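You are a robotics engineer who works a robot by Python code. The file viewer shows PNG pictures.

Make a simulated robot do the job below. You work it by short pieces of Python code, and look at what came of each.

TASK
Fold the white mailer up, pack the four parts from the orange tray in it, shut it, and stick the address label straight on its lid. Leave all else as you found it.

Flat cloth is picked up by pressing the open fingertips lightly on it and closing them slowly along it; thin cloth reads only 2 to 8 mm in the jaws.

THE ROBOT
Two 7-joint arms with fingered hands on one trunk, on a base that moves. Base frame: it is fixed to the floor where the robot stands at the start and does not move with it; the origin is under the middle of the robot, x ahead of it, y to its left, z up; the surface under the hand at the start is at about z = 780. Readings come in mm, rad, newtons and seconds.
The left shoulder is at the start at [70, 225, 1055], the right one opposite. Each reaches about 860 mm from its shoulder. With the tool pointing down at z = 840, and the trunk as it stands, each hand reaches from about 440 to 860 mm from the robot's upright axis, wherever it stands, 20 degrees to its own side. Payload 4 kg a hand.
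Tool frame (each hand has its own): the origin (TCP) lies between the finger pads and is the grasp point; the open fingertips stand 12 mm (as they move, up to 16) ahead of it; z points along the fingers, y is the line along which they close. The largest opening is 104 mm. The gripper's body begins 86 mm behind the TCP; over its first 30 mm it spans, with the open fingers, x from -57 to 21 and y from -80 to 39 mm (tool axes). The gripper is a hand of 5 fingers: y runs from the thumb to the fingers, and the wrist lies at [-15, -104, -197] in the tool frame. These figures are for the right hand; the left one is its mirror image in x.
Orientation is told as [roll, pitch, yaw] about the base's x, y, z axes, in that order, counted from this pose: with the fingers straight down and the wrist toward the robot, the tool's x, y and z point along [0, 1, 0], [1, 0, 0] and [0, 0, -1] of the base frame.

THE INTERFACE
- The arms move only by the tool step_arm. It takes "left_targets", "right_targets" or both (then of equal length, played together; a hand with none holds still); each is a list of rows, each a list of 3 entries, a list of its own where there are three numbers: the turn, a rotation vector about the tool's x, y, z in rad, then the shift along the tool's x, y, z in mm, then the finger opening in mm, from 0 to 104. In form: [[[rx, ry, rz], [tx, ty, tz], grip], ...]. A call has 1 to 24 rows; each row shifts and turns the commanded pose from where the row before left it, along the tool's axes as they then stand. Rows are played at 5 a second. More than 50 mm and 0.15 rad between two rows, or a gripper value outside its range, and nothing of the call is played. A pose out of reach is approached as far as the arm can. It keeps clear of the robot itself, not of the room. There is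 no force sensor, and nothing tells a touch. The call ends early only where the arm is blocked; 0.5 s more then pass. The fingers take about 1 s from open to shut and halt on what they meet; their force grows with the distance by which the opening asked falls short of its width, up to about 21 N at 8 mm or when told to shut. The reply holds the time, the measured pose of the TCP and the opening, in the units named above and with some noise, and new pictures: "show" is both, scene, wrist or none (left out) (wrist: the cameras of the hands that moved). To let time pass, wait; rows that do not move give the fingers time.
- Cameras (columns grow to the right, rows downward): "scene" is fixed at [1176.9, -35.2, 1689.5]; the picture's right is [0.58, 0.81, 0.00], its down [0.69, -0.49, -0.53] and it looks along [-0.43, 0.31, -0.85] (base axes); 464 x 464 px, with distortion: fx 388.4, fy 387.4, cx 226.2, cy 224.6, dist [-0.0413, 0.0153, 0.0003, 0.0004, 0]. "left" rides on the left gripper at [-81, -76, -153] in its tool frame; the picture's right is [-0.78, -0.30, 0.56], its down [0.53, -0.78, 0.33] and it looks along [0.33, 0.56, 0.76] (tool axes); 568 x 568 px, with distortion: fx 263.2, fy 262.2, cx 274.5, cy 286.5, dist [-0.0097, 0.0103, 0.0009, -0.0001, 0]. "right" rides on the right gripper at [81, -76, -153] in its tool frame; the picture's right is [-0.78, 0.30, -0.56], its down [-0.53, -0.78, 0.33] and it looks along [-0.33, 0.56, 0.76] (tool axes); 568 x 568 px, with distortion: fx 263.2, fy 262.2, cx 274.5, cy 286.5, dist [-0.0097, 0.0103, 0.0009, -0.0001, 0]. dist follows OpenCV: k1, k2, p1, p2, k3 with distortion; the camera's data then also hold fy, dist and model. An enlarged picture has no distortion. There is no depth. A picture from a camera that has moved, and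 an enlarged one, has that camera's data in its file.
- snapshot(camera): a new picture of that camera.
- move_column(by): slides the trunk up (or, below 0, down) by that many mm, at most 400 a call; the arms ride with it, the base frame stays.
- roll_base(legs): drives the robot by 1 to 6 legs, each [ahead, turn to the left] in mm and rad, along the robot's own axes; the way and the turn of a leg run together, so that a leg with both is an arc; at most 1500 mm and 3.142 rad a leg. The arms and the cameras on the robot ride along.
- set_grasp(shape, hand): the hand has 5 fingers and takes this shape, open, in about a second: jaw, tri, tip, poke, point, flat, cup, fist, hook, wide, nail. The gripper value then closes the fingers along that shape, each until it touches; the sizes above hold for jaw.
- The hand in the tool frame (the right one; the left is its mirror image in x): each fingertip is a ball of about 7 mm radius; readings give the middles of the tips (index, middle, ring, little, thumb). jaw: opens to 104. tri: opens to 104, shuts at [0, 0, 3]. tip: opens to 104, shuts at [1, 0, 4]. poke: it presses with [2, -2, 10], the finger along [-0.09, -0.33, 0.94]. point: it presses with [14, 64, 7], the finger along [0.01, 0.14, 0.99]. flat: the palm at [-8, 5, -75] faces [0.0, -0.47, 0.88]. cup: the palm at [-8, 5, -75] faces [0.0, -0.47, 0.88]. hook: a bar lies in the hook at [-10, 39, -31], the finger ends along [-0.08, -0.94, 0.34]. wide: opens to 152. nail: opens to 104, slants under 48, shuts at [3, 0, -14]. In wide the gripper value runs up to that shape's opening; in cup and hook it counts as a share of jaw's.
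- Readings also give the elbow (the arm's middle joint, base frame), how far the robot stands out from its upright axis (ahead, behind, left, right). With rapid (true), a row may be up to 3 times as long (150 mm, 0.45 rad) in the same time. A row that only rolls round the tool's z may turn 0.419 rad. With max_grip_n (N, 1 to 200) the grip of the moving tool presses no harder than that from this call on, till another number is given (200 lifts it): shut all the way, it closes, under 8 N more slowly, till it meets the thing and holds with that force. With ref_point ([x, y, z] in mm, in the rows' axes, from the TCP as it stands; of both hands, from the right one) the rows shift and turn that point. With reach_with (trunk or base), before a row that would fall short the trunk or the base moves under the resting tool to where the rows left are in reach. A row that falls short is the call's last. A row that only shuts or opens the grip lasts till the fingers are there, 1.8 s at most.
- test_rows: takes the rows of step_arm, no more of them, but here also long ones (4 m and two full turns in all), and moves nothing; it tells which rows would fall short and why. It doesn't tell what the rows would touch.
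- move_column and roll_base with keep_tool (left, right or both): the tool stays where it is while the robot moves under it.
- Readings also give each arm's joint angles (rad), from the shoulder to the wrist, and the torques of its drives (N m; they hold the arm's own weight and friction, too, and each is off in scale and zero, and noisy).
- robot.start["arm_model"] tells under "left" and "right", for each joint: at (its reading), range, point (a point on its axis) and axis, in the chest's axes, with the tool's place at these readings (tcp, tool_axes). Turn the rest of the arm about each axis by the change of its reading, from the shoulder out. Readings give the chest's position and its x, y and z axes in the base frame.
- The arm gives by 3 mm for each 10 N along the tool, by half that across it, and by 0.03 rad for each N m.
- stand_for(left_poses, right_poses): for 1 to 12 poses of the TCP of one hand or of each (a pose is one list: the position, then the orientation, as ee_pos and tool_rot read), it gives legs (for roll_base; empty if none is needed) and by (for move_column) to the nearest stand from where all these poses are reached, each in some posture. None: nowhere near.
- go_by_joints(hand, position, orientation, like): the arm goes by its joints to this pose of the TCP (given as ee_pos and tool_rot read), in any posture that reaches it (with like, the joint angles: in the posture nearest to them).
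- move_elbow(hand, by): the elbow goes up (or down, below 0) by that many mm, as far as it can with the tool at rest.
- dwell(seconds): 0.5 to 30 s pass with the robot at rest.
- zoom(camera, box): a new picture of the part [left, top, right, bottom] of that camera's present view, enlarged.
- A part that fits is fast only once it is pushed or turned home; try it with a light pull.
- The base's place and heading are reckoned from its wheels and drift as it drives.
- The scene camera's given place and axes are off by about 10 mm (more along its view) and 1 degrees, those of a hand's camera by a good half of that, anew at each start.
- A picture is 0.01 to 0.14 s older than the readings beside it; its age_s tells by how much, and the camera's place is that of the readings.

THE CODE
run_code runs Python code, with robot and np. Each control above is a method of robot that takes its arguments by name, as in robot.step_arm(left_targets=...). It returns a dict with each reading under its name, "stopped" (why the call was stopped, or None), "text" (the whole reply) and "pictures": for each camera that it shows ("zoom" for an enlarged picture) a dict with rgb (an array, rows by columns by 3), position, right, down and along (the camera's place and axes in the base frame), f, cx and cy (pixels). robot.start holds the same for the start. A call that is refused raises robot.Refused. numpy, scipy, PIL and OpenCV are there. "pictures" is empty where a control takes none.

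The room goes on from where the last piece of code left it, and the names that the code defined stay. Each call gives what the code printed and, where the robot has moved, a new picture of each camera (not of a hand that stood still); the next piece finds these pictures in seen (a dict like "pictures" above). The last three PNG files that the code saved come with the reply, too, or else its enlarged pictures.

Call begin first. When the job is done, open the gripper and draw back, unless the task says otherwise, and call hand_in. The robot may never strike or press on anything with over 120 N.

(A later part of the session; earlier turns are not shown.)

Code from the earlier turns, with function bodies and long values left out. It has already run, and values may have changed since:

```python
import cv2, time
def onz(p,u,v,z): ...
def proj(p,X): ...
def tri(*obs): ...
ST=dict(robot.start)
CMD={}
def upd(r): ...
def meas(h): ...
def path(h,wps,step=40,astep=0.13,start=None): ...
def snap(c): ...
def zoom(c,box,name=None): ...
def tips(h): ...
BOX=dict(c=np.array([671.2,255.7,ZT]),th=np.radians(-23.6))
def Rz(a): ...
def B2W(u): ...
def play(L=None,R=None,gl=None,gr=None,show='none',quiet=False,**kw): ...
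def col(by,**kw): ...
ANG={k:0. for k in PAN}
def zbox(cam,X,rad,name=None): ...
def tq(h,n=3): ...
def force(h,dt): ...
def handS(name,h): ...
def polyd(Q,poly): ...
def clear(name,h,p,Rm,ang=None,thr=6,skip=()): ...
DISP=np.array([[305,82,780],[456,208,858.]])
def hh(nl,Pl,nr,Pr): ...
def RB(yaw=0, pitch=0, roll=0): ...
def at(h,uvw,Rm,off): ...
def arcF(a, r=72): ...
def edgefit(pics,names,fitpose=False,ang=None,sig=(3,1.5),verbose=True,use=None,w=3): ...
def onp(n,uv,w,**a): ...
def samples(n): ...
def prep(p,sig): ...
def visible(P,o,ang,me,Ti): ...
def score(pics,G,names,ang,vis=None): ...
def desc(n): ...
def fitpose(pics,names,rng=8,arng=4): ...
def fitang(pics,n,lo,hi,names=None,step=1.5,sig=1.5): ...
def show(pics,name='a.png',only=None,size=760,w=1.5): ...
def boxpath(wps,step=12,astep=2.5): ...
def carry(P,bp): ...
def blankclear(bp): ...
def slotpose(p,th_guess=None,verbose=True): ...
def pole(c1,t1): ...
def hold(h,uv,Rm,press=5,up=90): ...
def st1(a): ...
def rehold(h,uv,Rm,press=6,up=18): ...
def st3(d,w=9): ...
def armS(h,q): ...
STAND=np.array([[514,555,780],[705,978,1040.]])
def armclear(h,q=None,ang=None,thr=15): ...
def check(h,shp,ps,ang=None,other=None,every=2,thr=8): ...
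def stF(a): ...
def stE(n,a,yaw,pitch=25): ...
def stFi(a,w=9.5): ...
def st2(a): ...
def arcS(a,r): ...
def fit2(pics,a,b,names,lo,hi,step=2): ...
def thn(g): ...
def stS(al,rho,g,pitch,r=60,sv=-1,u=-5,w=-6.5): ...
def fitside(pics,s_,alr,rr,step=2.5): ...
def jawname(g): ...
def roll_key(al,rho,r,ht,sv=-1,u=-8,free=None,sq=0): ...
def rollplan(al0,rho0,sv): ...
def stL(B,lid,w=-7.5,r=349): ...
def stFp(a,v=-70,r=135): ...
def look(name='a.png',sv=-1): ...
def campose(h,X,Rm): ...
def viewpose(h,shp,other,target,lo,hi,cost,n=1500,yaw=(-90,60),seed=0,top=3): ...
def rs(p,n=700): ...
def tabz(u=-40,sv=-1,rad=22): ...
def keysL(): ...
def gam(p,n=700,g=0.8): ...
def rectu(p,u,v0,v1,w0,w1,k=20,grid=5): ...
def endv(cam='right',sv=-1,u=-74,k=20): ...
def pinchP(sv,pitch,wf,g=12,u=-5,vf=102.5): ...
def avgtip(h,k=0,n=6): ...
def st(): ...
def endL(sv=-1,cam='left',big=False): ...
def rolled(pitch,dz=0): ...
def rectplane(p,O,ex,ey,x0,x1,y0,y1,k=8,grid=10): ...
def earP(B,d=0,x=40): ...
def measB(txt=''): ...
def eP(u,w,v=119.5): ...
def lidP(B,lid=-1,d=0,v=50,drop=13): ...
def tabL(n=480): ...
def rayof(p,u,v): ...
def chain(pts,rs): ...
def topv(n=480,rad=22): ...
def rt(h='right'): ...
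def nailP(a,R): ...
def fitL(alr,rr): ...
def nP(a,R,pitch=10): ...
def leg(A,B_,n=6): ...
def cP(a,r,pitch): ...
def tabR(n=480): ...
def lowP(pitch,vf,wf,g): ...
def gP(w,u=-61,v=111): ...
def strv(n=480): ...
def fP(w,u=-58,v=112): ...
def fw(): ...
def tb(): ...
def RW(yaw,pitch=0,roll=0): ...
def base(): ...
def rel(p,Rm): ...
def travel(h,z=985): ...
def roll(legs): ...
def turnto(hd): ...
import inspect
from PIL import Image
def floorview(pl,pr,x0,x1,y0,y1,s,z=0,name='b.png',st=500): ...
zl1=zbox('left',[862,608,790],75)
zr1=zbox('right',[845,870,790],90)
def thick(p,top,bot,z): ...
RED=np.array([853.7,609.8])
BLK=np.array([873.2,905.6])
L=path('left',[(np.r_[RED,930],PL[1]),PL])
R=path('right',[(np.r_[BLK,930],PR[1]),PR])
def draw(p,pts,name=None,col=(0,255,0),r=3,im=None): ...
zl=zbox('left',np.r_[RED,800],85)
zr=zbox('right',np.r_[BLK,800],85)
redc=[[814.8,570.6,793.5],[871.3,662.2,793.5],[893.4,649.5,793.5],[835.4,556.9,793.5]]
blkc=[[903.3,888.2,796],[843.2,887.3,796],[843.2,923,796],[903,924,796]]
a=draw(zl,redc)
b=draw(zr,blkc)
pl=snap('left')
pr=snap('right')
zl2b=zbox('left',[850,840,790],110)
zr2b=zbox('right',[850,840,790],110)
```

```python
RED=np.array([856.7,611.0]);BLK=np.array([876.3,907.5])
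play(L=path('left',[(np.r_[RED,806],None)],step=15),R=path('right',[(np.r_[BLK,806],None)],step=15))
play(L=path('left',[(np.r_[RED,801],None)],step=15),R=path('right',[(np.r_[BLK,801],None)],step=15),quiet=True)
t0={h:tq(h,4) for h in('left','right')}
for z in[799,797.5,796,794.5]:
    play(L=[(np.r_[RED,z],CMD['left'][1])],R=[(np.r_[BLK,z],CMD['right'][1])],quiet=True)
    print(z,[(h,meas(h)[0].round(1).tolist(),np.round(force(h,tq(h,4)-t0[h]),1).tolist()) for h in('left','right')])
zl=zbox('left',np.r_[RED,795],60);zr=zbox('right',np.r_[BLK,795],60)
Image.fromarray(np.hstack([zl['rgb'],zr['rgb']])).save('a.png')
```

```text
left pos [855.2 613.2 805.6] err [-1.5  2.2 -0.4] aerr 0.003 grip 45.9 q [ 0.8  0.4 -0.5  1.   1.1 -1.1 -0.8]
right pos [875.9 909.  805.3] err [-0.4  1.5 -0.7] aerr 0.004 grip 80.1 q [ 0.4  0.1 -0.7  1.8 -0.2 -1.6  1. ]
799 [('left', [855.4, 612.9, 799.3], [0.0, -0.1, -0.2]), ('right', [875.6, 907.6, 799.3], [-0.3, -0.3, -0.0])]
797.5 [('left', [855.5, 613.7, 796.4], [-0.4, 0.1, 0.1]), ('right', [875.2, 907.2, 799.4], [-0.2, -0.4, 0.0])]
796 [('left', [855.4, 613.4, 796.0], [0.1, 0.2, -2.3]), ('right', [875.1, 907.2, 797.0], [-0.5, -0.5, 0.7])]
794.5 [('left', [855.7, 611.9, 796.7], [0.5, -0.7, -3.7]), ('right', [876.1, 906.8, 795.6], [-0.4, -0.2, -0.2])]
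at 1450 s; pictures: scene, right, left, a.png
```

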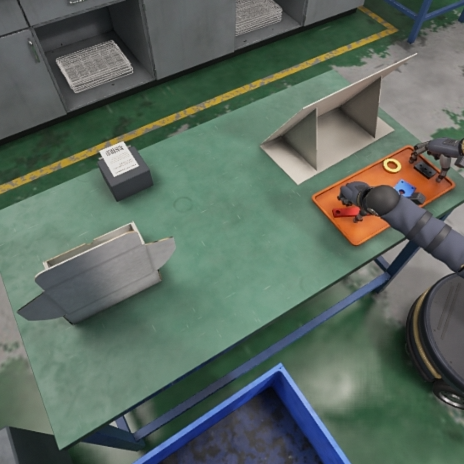

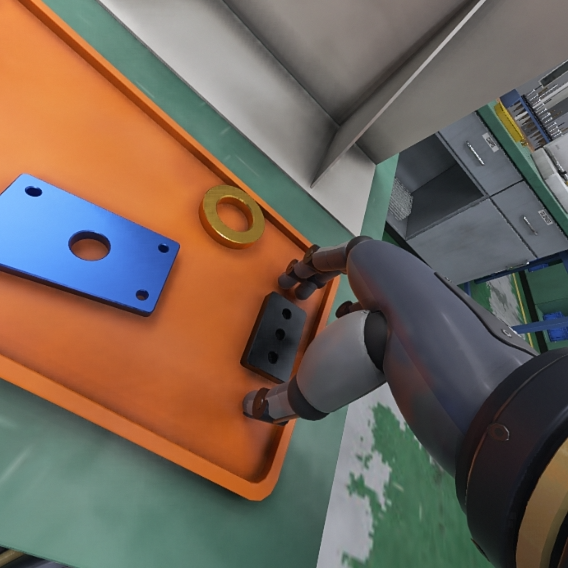

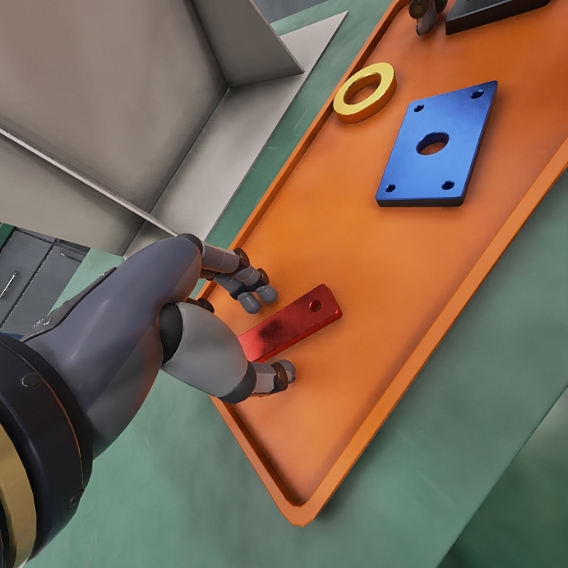

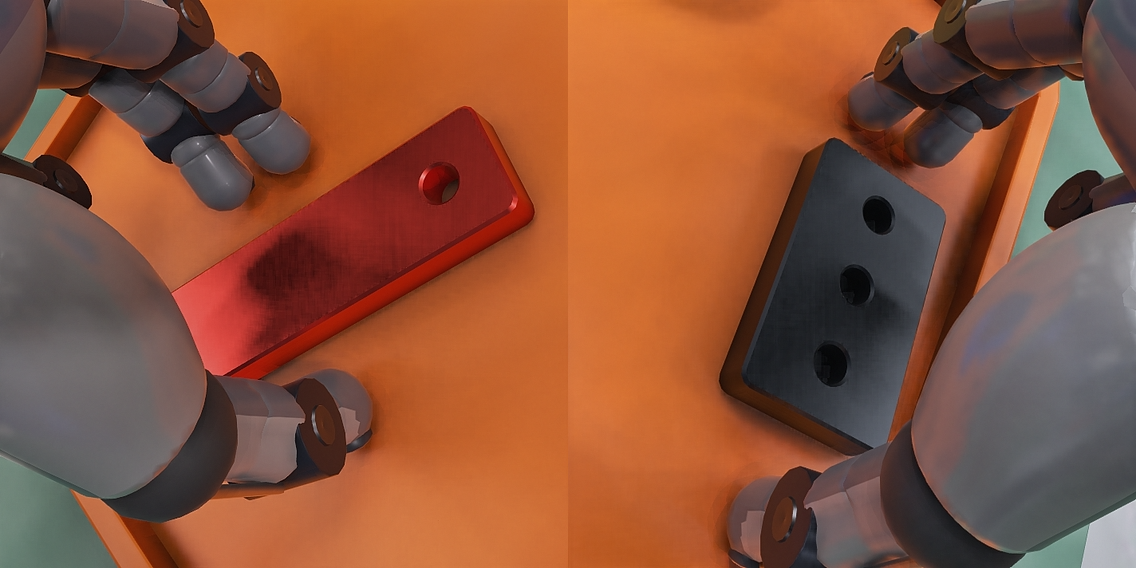

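```python
play(L=[(np.r_[RED,796],CMD['left'][1])],R=[(np.r_[BLK,793.5],CMD['right'][1])],quiet=True)
print([(h,meas(h)[0].round(1).tolist(),np.round(force(h,tq(h,4)-t0[h]),1).tolist()) for h in('left','right')])
play(L=[CMD['left']]*4,R=[CMD['right']]*4,gl=[40,35,30,27],gr=[74,69,64,61],quiet=True)
play(L=[CMD['left']]*2,R=[CMD['right']]*2,gl=0,gr=0,max_grip_n=14)
print(ST['left_fingertips'],ST['right_fingertips'])
play(L=path('left',[(np.r_[RED,828],None)],step=8),R=path('right',[(np.r_[BLK,828],None)],step=8))
zl=zbox('left',np.r_[RED,825],60);zr=zbox('right',np.r_[BLK,825],60)
Image.fromarray(np.hstack([zl['rgb'],zr['rgb']])).save('a.png')
```

```text
[('left', [856.6, 613.0, 796.9], [0.3, 0.0, -3.4]), ('right', [875.7, 906.3, 795.0], [-0.8, -1.2, -2.2])]
left pos [855.5 612.  795.4] err [-1.2  1.  -0.6] aerr 0.002 grip 24.8 q [ 0.8  0.4 -0.5  1.   1.1 -1.1 -0.8]
right pos [875.7 905.9 796. ] err [-0.6 -1.6  2.5] aerr 0.005 grip 53.5 q [ 0.4  0.1 -0.7  1.7 -0.2 -1.6  1. ]
[[-8.0, 18.2, 3.1], [8.9, 17.9, 3.2], [24.4, -5.7, -64.9], [37.1, -5.2, -69.9], [0.0, -18.3, 2.0]] [[7.7, 31.8, 3.8], [-9.4, 32.2, 4.0], [-25.3, -6.9, -63.2], [-35.6, -6.7, -67.9], [-0.1, -38.0, 2.7]]
left pos [855.5 612.4 825.6] err [-1.2  1.4 -2.4] aerr 0.002 grip 24.5 q [ 0.8  0.4 -0.5  1.1  1.1 -1.2 -0.8]
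right pos [874.2 906.5 827.9] err [-2.1 -1.  -0.1] aerr 0.005 grip 53.2 q [ 0.4  0.1 -0.7  1.8 -0.2 -1.7  1. ]
at 1466 s; pictures: scene, right, left, a.png
```

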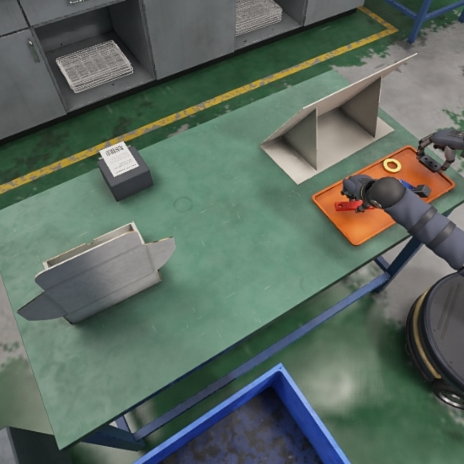

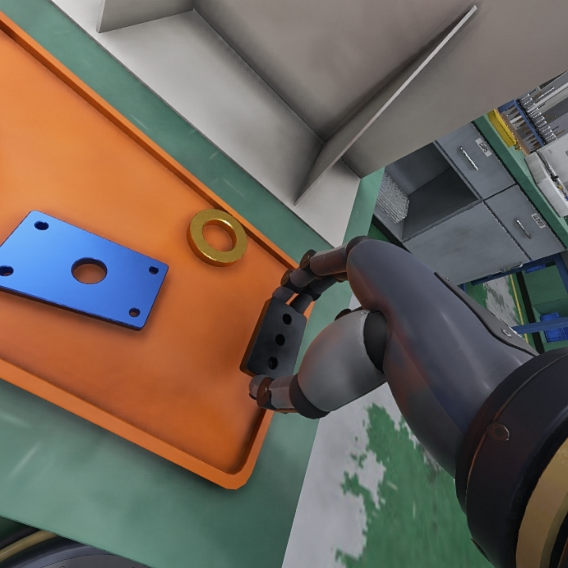

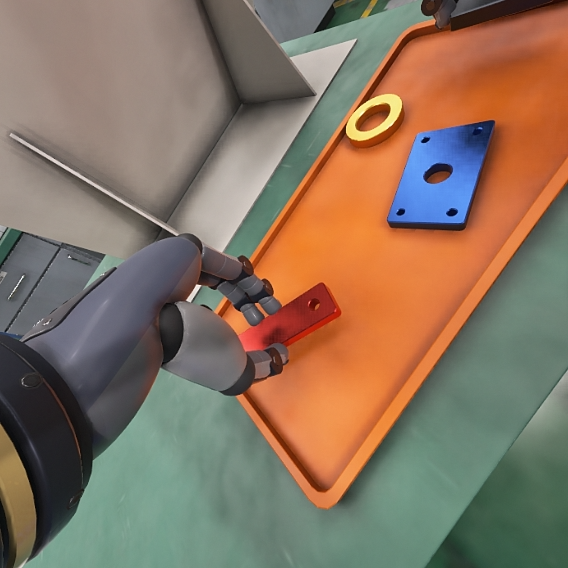

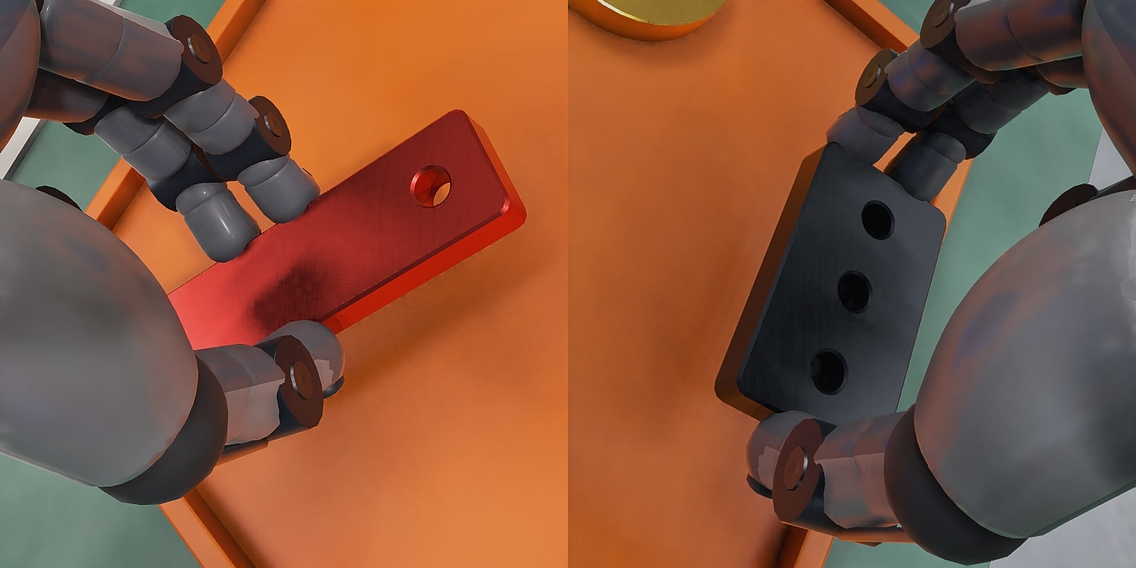

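```python
def held(h,box):
    return zoom(h,box)
BL=[230,250,370,390];BR=[210,270,350,410]
play(L=path('left',[(np.r_[RED,815],None)],step=8),R=path('right',[(np.r_[BLK,817],None)],step=8),quiet=True)
a0=held('left',BL);b0=held('right',BR)
def wig(h,amp): 
    p,R=CMD[h];return [(p+np.array(d)*amp,R) for d in[(0,0,1),(0,0,0),(0,0,1),(0,0,0),(0.5,0,0.5),(-0.5,0,0.5),(0,0.5,0.5),(0,-0.5,0.5),(0,0,0)]]
play(L=wig('left',25),R=wig('right',25))
robot.dwell(seconds=15)
a1=held('left',BL);b1=held('right',BR)
Image.fromarray(np.vstack([np.hstack([a0['rgb'],b0['rgb']]),np.hstack([a1['rgb'],b1['rgb']])])).save('a.png')
print(ST['left_grip_width'],ST['right_grip_width'])
```

```text
left pos [855.1 612.8 813.2] err [-1.6  1.8 -1.8] aerr 0.002 grip 24.5 q [ 0.8  0.4 -0.5  1.1  1.1 -1.2 -0.8]
right pos [875.3 906.5 816.6] err [-1.  -1.  -0.4] aerr 0.005 grip 53.0 q [ 0.4  0.1 -0.7  1.8 -0.2 -1.7  1. ]
24.5 53.0
at 1486 s; pictures: scene, right, left, a.png
```

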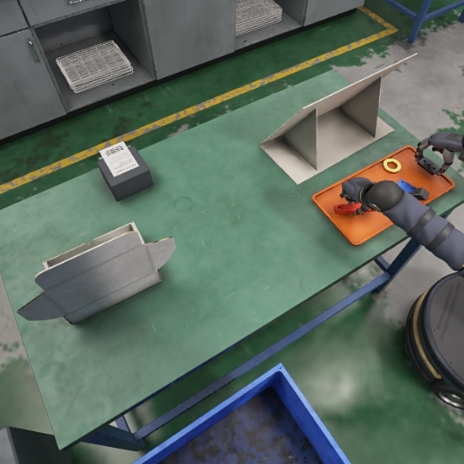

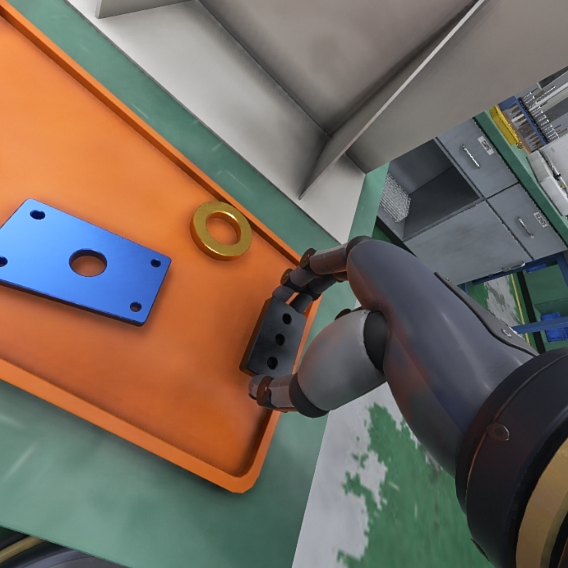

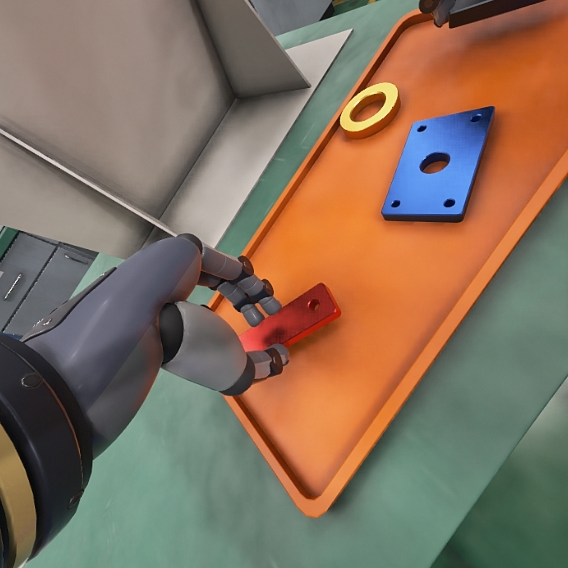

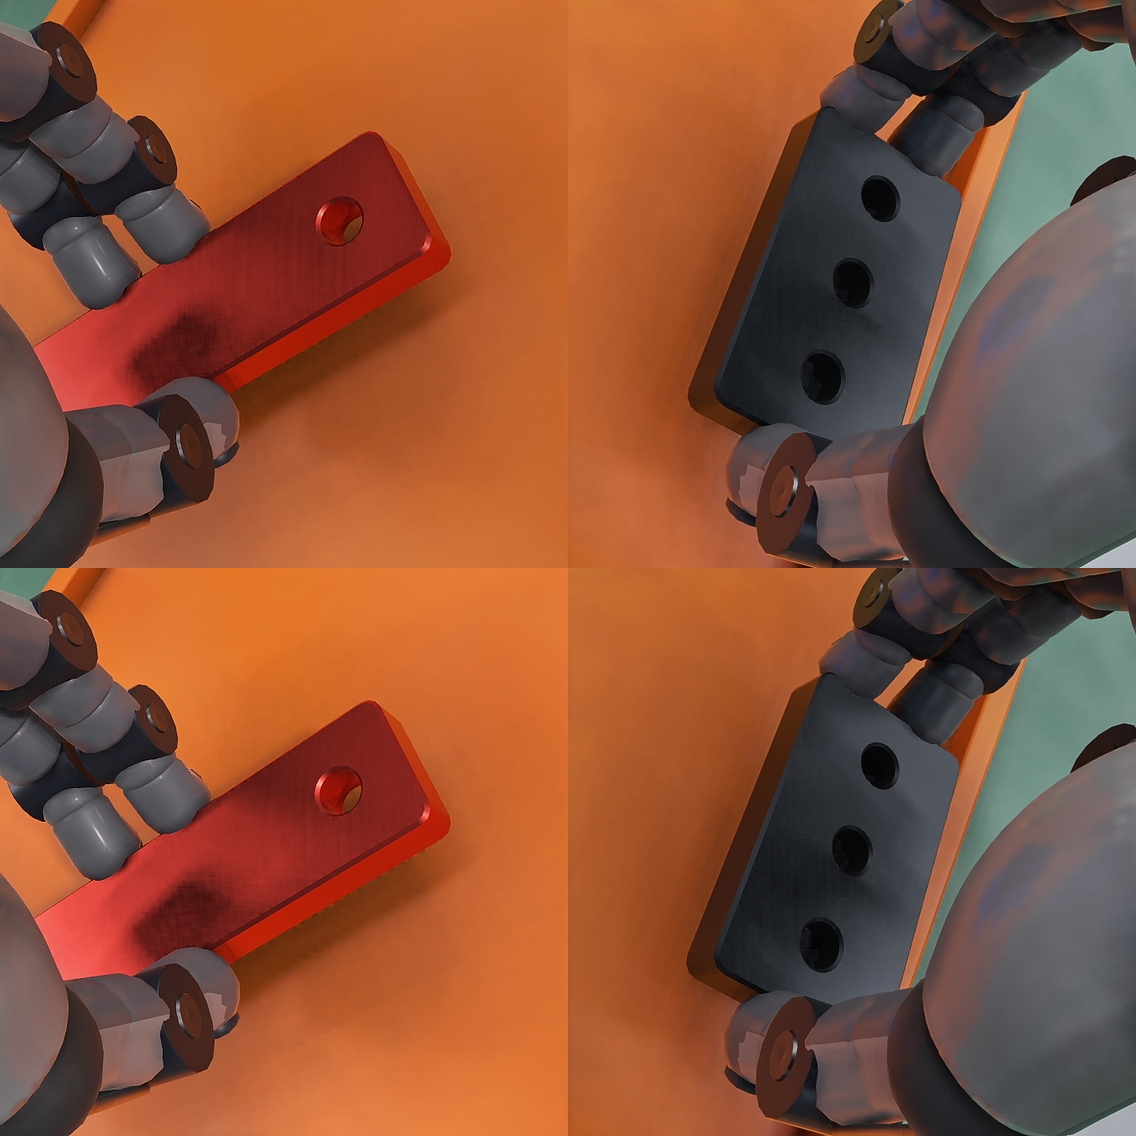

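```python
def redmask(p):
    a=p['rgb'].astype(float);return ((a[...,1]<0.36*a[...,0])&(a[...,2]>0.55*a[...,1])&(a[...,0]>70)).astype(np.uint8)
def shift(a,b,box):
    x0,y0,x1,y1=box
    def g(p):
        x=cv2.GaussianBlur(np.log(p['rgb'].astype(np.float32)+10),(0,0),1.2);gx=cv2.Sobel(x,cv2.CV_32F,1,0);gy=cv2.Sobel(x,cv2.CV_32F,0,1);return np.sqrt((gx**2+gy**2).sum(2))
    A=g(a)[y0:y1,x0:x1];B=g(b)[y0-15:y1+15,x0-15:x1+15]
    r=cv2.matchTemplate(B,A,cv2.TM_CCOEFF_NORMED);j,i=np.unravel_index(r.argmax(),r.shape)
    if not(0<i<30 and 0<j<30): return (i-15,j-15,'edge')
    dx=0.5*(r[j,i-1]-r[j,i+1])/(r[j,i-1]-2*r[j,i]+r[j,i+1]);dy=0.5*(r[j-1,i]-r[j+1,i])/(r[j-1,i]-2*r[j,i]+r[j+1,i])
    return round(float(i-15+dx),1),round(float(j-15+dy),1),round(float(r.max()),2)
def rep(a,b):
    print('red hole',shift(a0,a,(305,185,375,255)),'Lfing',shift(a0,a,(60,200,200,300)),'Lthumb',shift(a0,a,(140,390,240,500)),'| blk holes',shift(b0,b,(220,170,340,410)),'Rfing',shift(b0,b,(260,60,400,150)),'Rthumb',shift(b0,b,(160,440,260,540)))
rep(a1,b1)
for i in range(2):
    upd(robot.dwell(seconds=30));a2=held('left',BL);b2=held('right',BR);rep(a2,b2);print(ST['left_grip_width'],ST['right_grip_width'])
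Image.fromarray(np.hstack([a2['rgb'],b2['rgb']])).save('a.png')
```

```text
red hole (-1.0, 1.9, 0.98) Lfing (0.4, 2.2, 0.92) Lthumb (0.0, 1.7, 0.97) | blk holes (-1.0, -0.6, 0.94) Rfing (0.9, -3.5, 0.81) Rthumb (-0.9, -1.7, 0.85)
red hole (-1.0, 1.9, 0.98) Lfing (0.4, 2.2, 0.92) Lthumb (0.0, 1.7, 0.97) | blk holes (-2.0, 0.1, 0.96) Rfing (-1.6, -0.6, 0.97) Rthumb (-1.3, -0.5, 0.86)
24.1 52.8
red hole (-0.2, 3.1, 0.95) Lfing (1.1, 2.9, 0.91) Lthumb (0.7, 2.8, 0.93) | blk holes (0.8, 1.4, 0.95) Rfing (2.0, -1.2, 0.9) Rthumb (1.4, 0.5, 0.8)
24.0 53.2
at 1546 s; pictures: scene, a.png
```

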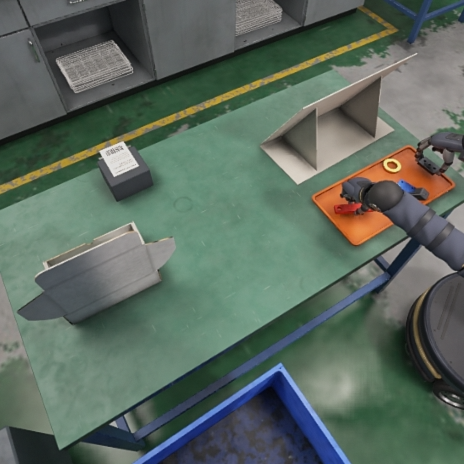

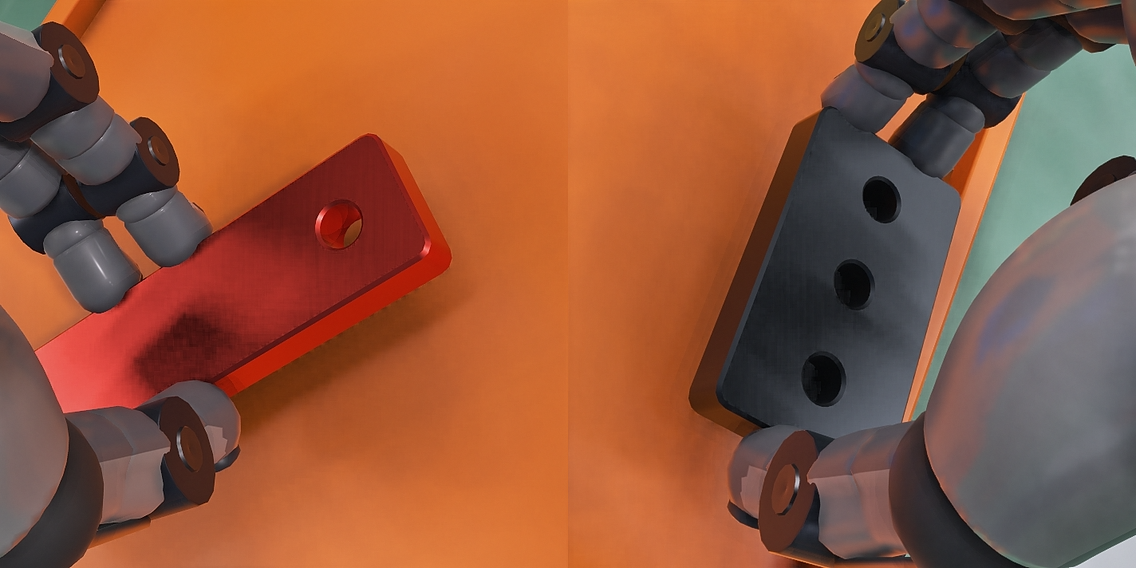

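```python
play(L=path('left',[(np.r_[RED,930],None),travel('left')],step=30,astep=0.1),R=path('right',[(np.r_[BLK,930],None),travel('right')],step=30,astep=0.1))
col(130)
print(ST['stands out'],ST['left_elbow'],ST['right_elbow'],ST['left_grip_width'],ST['right_grip_width'])
```

```text
left pos [1002.9  622.7  985.8] err [-0.3  1.1  0.8] aerr 0.004 grip 23.6 q [ 0.2  0.7 -0.1  2.3  0.5 -1.2  0.4]
right pos [ 823.4 1056.6  986.9] err [-0.4  0.6  1.9] aerr 0.007 grip 53.5 q [ 0.2  0.8 -0.2  2.3  0.5 -1.1  0.5]
chest [1394.8, 1034.3, 1334.8]
[571.0, 270.0, 503.0, 531.0] [1435.7, 594.3, 1080.0] [1099.5, 1402.2, 1102.5] 23.6 53.5
at 1552 s; pictures: scene, right, left
```

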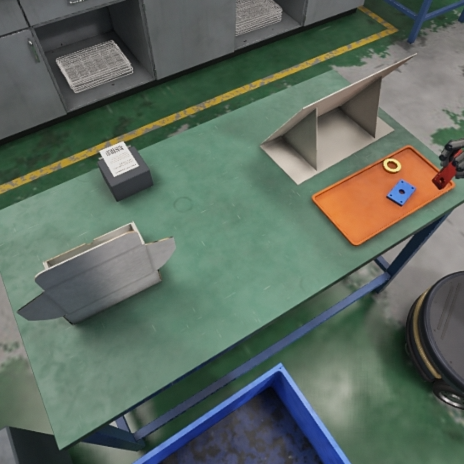

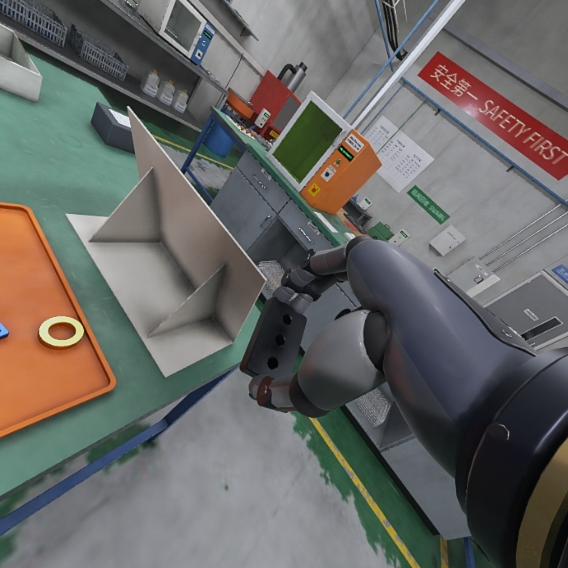

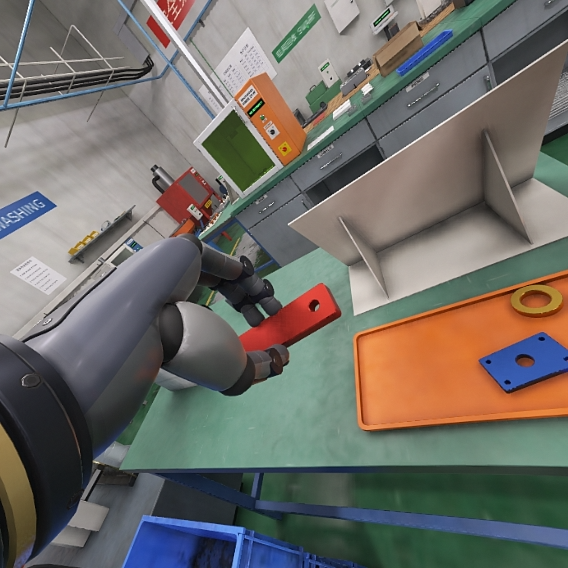

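```python
a2=held('left',BL);b2=held('right',BR);rep(a2,b2)
print([ (upd(robot.dwell(seconds=0.5))['left_grip_width']) for i in range(5)],ST['left_fingertips'])
Image.fromarray(np.hstack([a0['rgb'],a2['rgb'],b2['rgb']])).save('a.png')
```

```text
red hole (-0.6, 4.0, 0.72) Lfing (1.5, 3.0, 0.7) Lthumb (0.8, 3.0, 0.77) | blk holes (0.1, 0.7, 0.74) Rfing (2.0, -1.6, 0.59) Rthumb (0.3, -0.0, 0.67)
[23.6, 23.6, 23.6, 23.6, 23.6] [[-9.4, 17.3, 3.3], [9.0, 16.2, 2.8], [24.4, -5.7, -64.9], [37.1, -5.2, -69.9], [0.2, -19.2, 2.8]]
at 1554 s; pictures: scene, a.png
```

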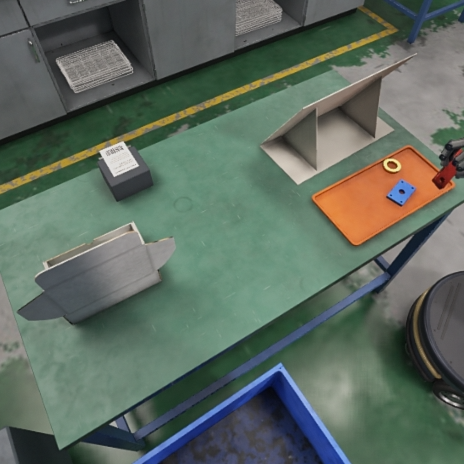

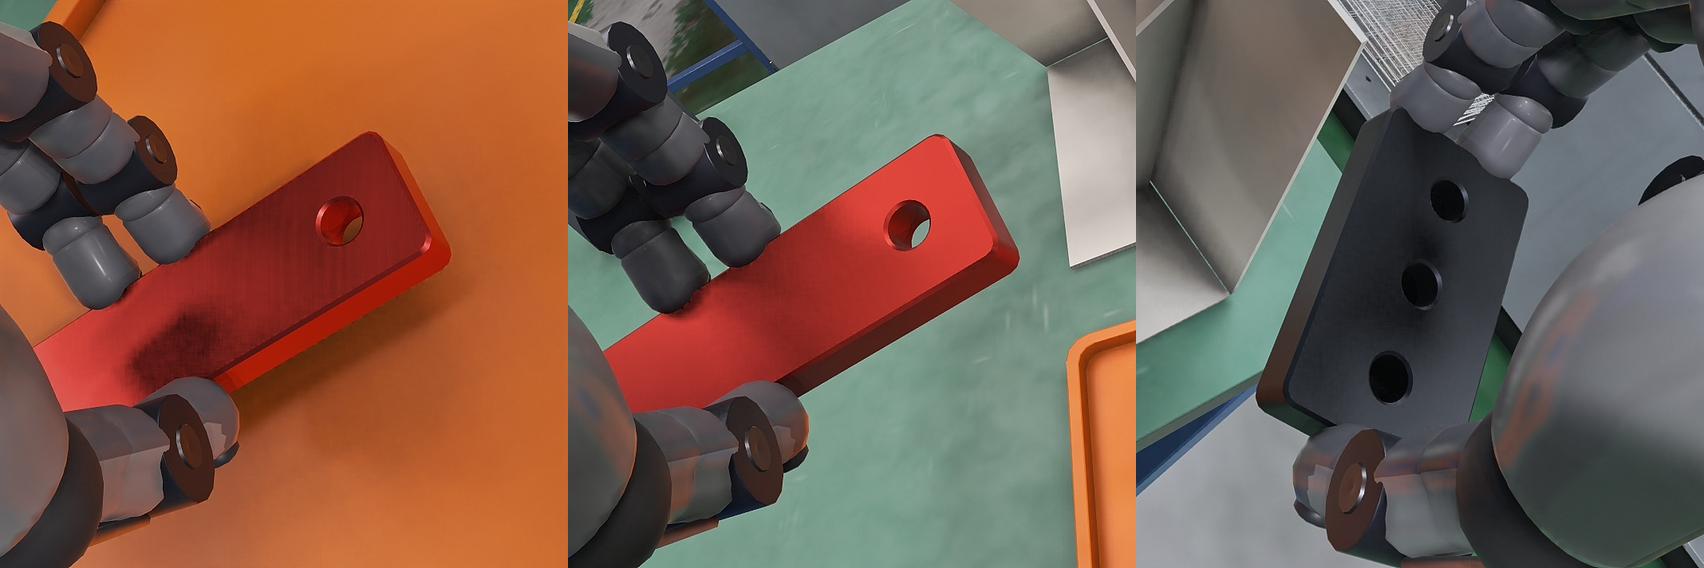

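```python
def gw(): 
    print('   grip',ST['left_grip_width'],ST['right_grip_width'])
def goto(x,y,back=False):
    b,h=base();d=np.array([x,y])-b[:2];a=np.degrees(np.arctan2(d[1],d[0]))+(180 if back else 0);L=np.linalg.norm(d)
    t=turnto(a)
    if abs(t[1])>0.015: roll([t]);gw()
    n=int(np.ceil(L/1450));roll([[(-L if back else L)/n,0]]*n);gw()
goto(1394,1620,back=True)
assert ST['left_grip_width']>20 and ST['right_grip_width']>48
goto(-107,1620,back=True)
a2=held('left',BL);b2=held('right',BR);rep(a2,b2)
Image.fromarray(np.hstack([a2['rgb'],b2['rgb']])).save('a.png')
```

```text
[1399.7, 1040.3, -1.589] None []
   grip 23.6 52.6
[1407.4, 1620.7, -1.584] None []
   grip 22.7 52.6
[1409.8, 1624.7, 0.021] None []
   grip 22.6 52.6
[-105.9, 1600.5, 0.02] None []
   grip 22.1 52.2
red hole (0.0, 0.0, 0.62) Lfing (3.0, 3.3, 0.83) Lthumb (3.3, -2.8, 0.67) | blk holes (1.5, -1.7, 0.78) Rfing (0.0, -2.3, 0.8) Rthumb (1.1, -3.7, 0.86)
at 1573 s; pictures: scene, right, left, a.png
```

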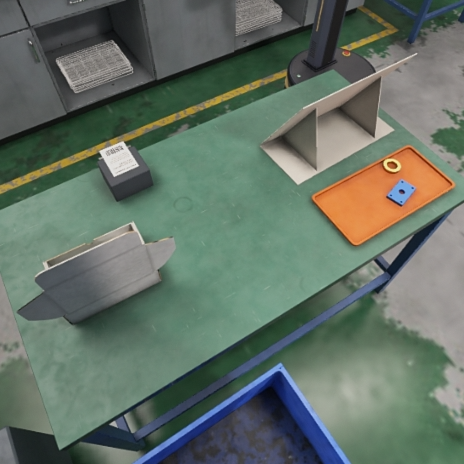

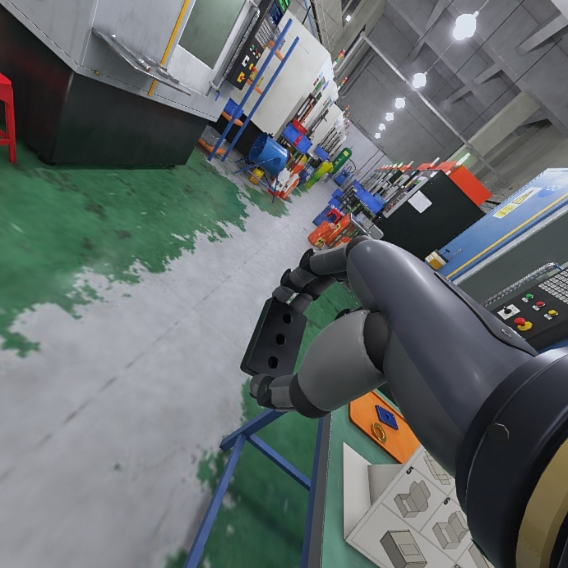

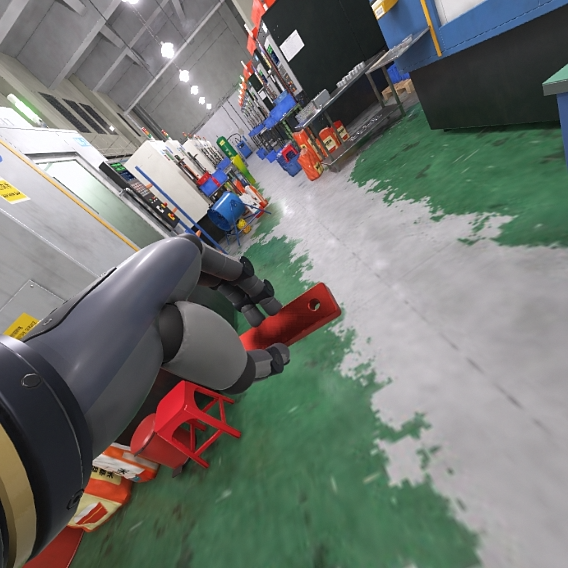

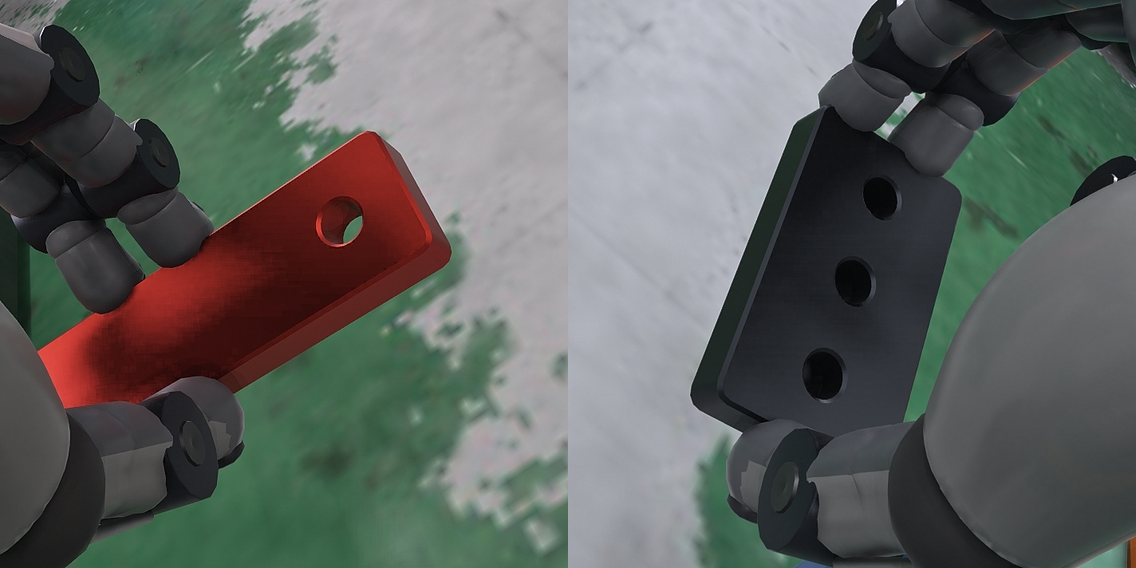

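```python
print(ST['left_fingertips'])
goto(-125,0,back=True)
roll([turnto(0)]);gw()
a2=held('left',BL);b2=held('right',BR);rep(a2,b2)
pl=snap('left');pr=snap('right')
print(BOX)
Image.fromarray(np.hstack([a2['rgb'],b2['rgb']])).save('a.png')
```

```text
[[-8.8, 16.9, 4.8], [9.1, 17.3, 3.4], [24.4, -5.7, -64.9], [37.1, -5.2, -69.9], [-0.6, -18.1, 2.7]]
[-110.8, 1601.0, 1.581] None []
   grip 22.2 52.1
[-96.8, -3.4, 1.575] None []
   grip 22.6 52.1
[-99.9, -2.0, -0.003] None []
   grip 22.6 51.8
red hole (-3.6, 5.5, 0.54) Lfing (1.7, 5.9, 0.62) Lthumb (0.5, 0.1, 0.59) | blk holes (3.2, -2.6, 0.68) Rfing (-0.1, -1.9, 0.65) Rthumb (0.5, -6.5, 0.8)
{'c': array([653. , -47.7, 780. ]), 'th': np.float64(-0.08450283145239362)}
at 1590 s; pictures: scene, right, left, a.png
```

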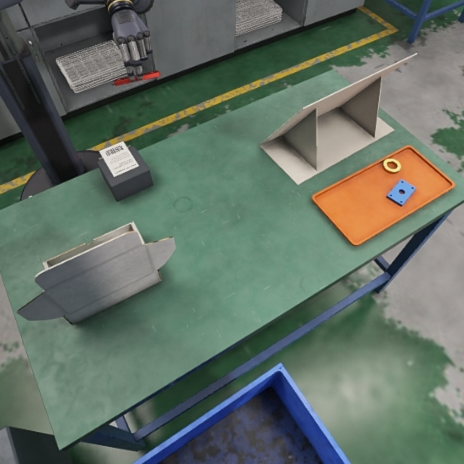

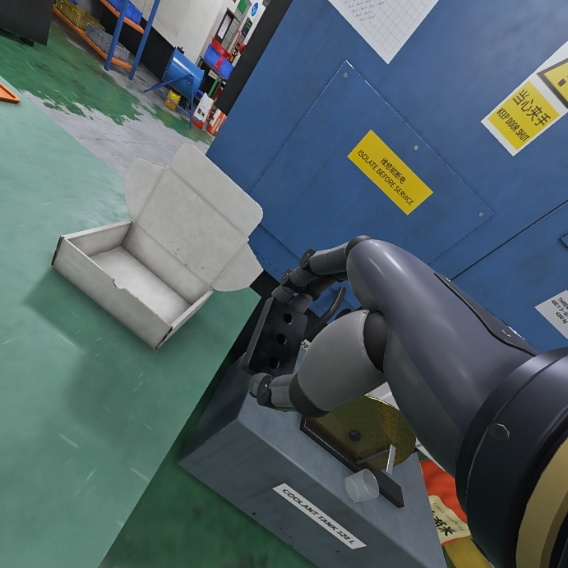

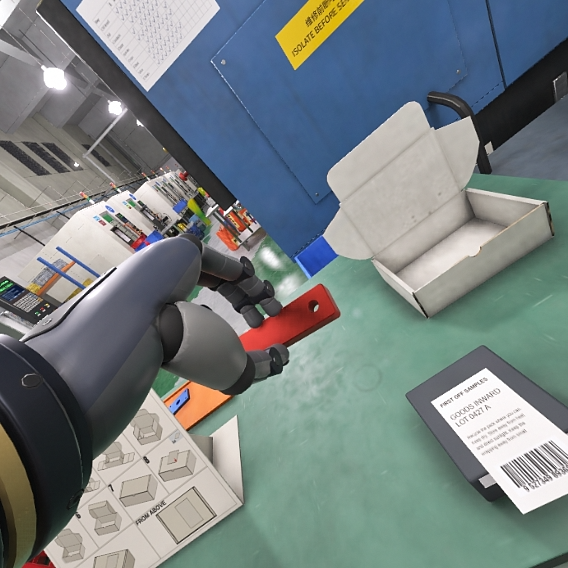

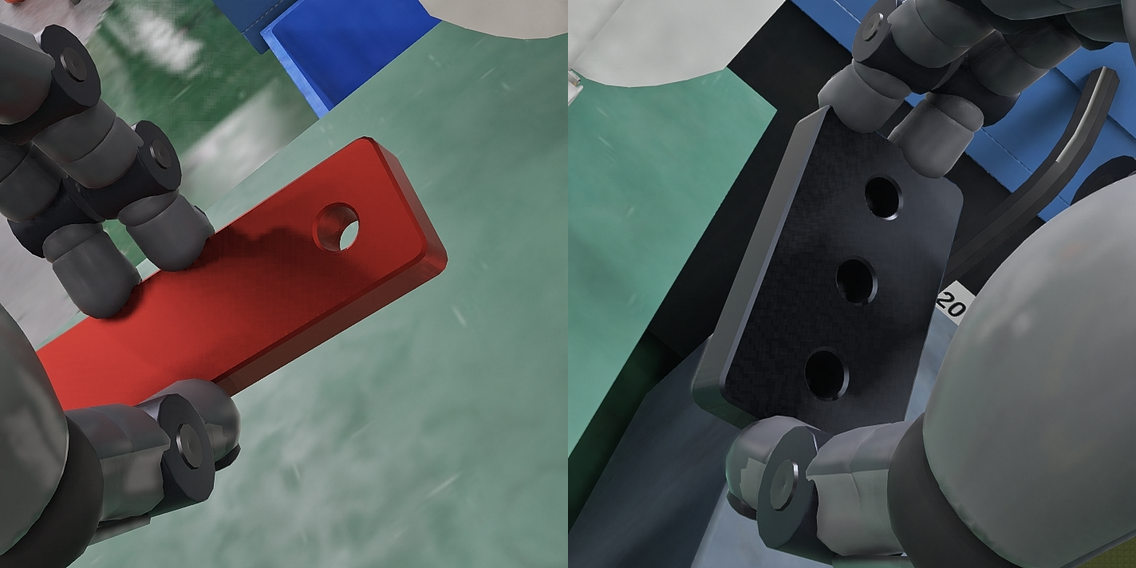

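```python
roll([[170,0]]);gw()
pl=snap('left');pr=snap('right')
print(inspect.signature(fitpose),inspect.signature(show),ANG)
zl=zbox('left',B2W([0,0,60]),200);zr=zbox('right',B2W([0,0,60]),200)
show([zl,zr],'a.png')
```

```text
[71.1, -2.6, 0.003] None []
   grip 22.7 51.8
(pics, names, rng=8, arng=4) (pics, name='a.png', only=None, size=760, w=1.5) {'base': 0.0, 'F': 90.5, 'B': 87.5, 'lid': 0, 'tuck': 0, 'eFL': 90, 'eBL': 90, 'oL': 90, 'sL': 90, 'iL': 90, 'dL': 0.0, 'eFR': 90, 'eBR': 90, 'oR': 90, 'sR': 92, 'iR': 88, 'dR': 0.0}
at 1592 s; pictures: scene, right, left, a.png
```

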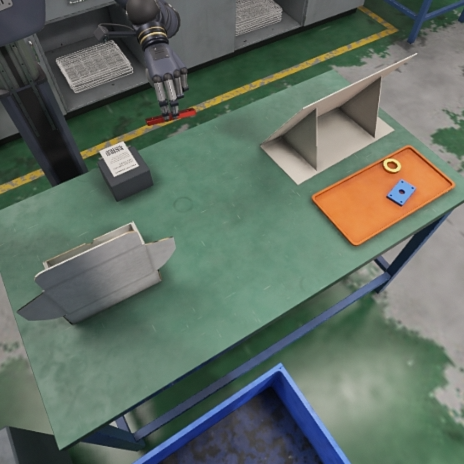

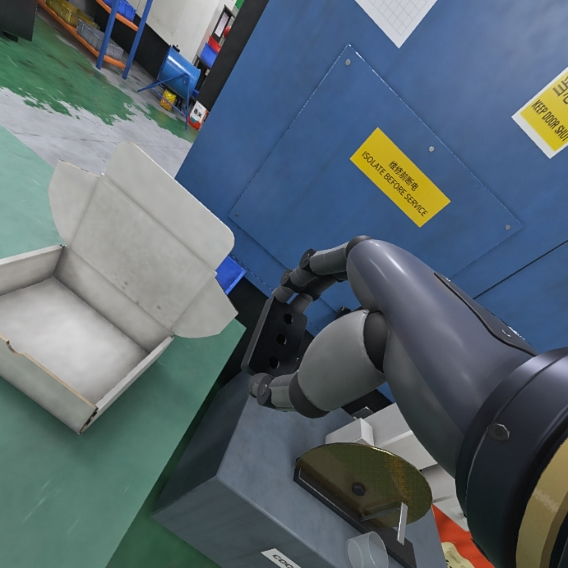

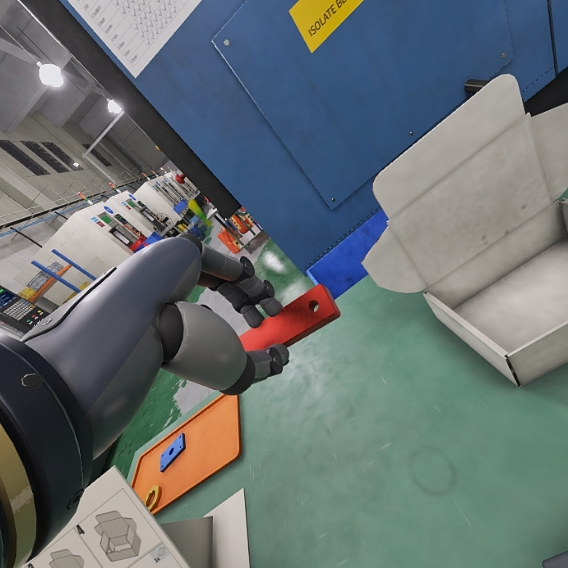

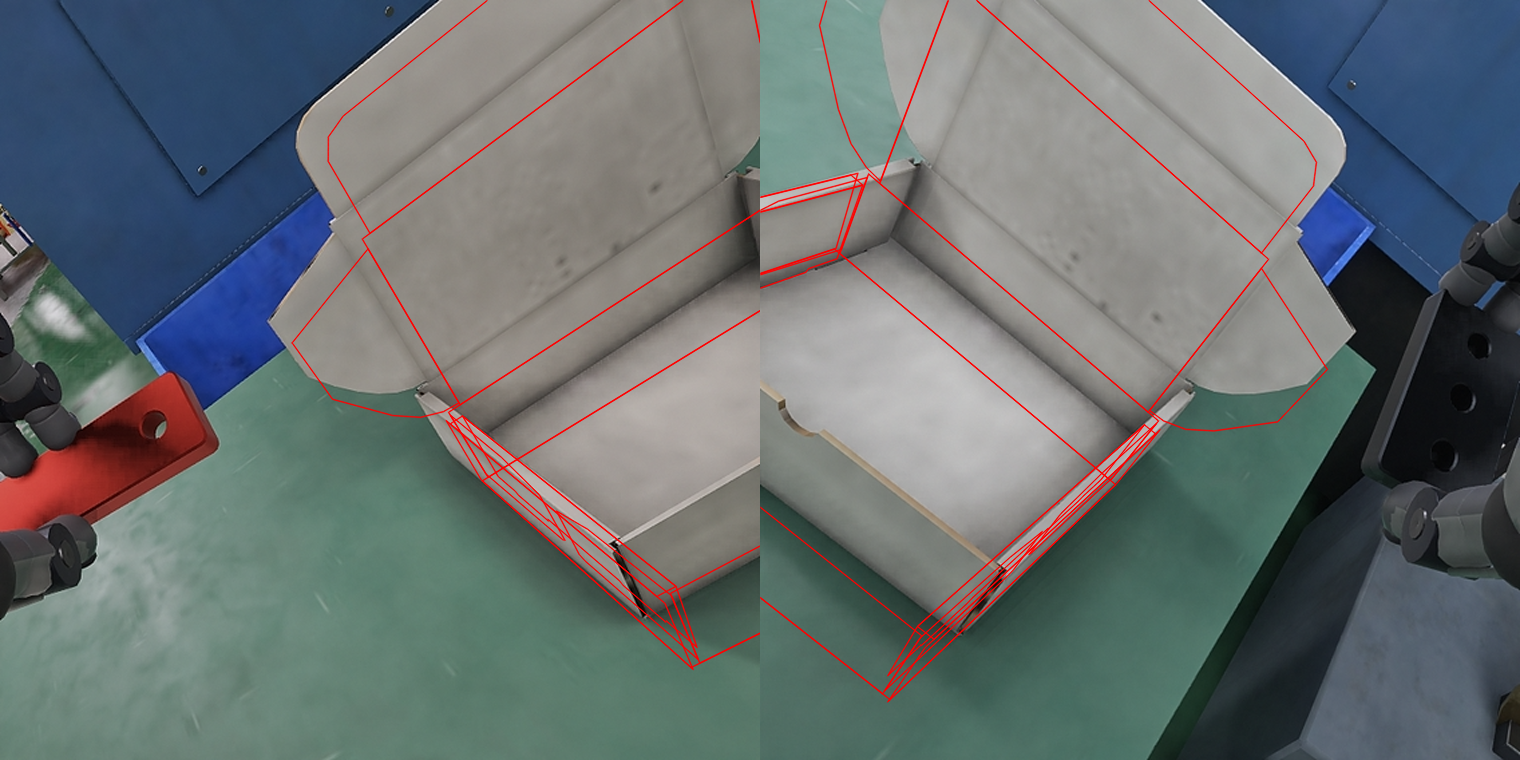

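```python
BOXTRUE=dict(c=BOX['c'].copy(),th=BOX['th']);DISP0=DISP.copy();STAND0=STAND.copy()
k=568/760
A=onz(zl,645*k,618*k,780);B_=onz(zr,(961-760)*k,633*k,780);print(A,B_,np.linalg.norm(A-B_))
def boxfrom(A,B_):
    d=(A-B_)[:2];d/=np.linalg.norm(d);th=np.arctan2(d[1],d[0])-np.pi/2;c=(A+B_)/2+Rz(th)@[77,0,0];BOX['c']=np.r_[c[:2],780];BOX['th']=th;print(BOX)
boxfrom(A,B_)
print(fitpose([zl,zr,pl,pr],['base','oR','sR','F','B','lid','dR','dL','oL'],6,2));print(BOX,np.degrees(BOX['th']))
def reloc():
    global DISP,STAND,T2O
    dth=BOX['th']-BOXTRUE['th'];c0=BOXTRUE['c'].copy();c1=BOX['c'].copy()
    T2O=lambda X:(np.array(X,float)-c0)@Rz(dth).T+c1
    for nm,M in(('DISP',DISP0),('STAND',STAND0)):
        C=T2O([[x,y,z] for x in M[:,0] for y in M[:,1] for z in M[:,2]]);globals()[nm]=np.array([C.min(0),C.max(0)])
    b,h=base();print('true base',(b+[0,0,780]-c1)@Rz(-dth).T+c0,np.degrees(h-dth),'DISP',DISP.round().tolist())
reloc()
show([zl,zr],'a.png')
```

```text
[616.1  72.3 780. ] [ 604.1 -164.7  780. ] 237.30797288769847
{'c': array([687. , -50.1, 780. ]), 'th': np.float64(-0.05062871273588976)}
pose [689.6 -52.5 780. ] -3.06 score 281
None
{'c': array([689.6, -52.5, 780. ]), 'th': np.float64(-0.05334909159406795)} -3.0566777891969505
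true base [ 36.4  21.5 780. ] -1.6130904713913055 DISP [[334.0, 66.0, 780.0], [489.0, 197.0, 857.0]]
at 1592 s; pictures: a.png
```

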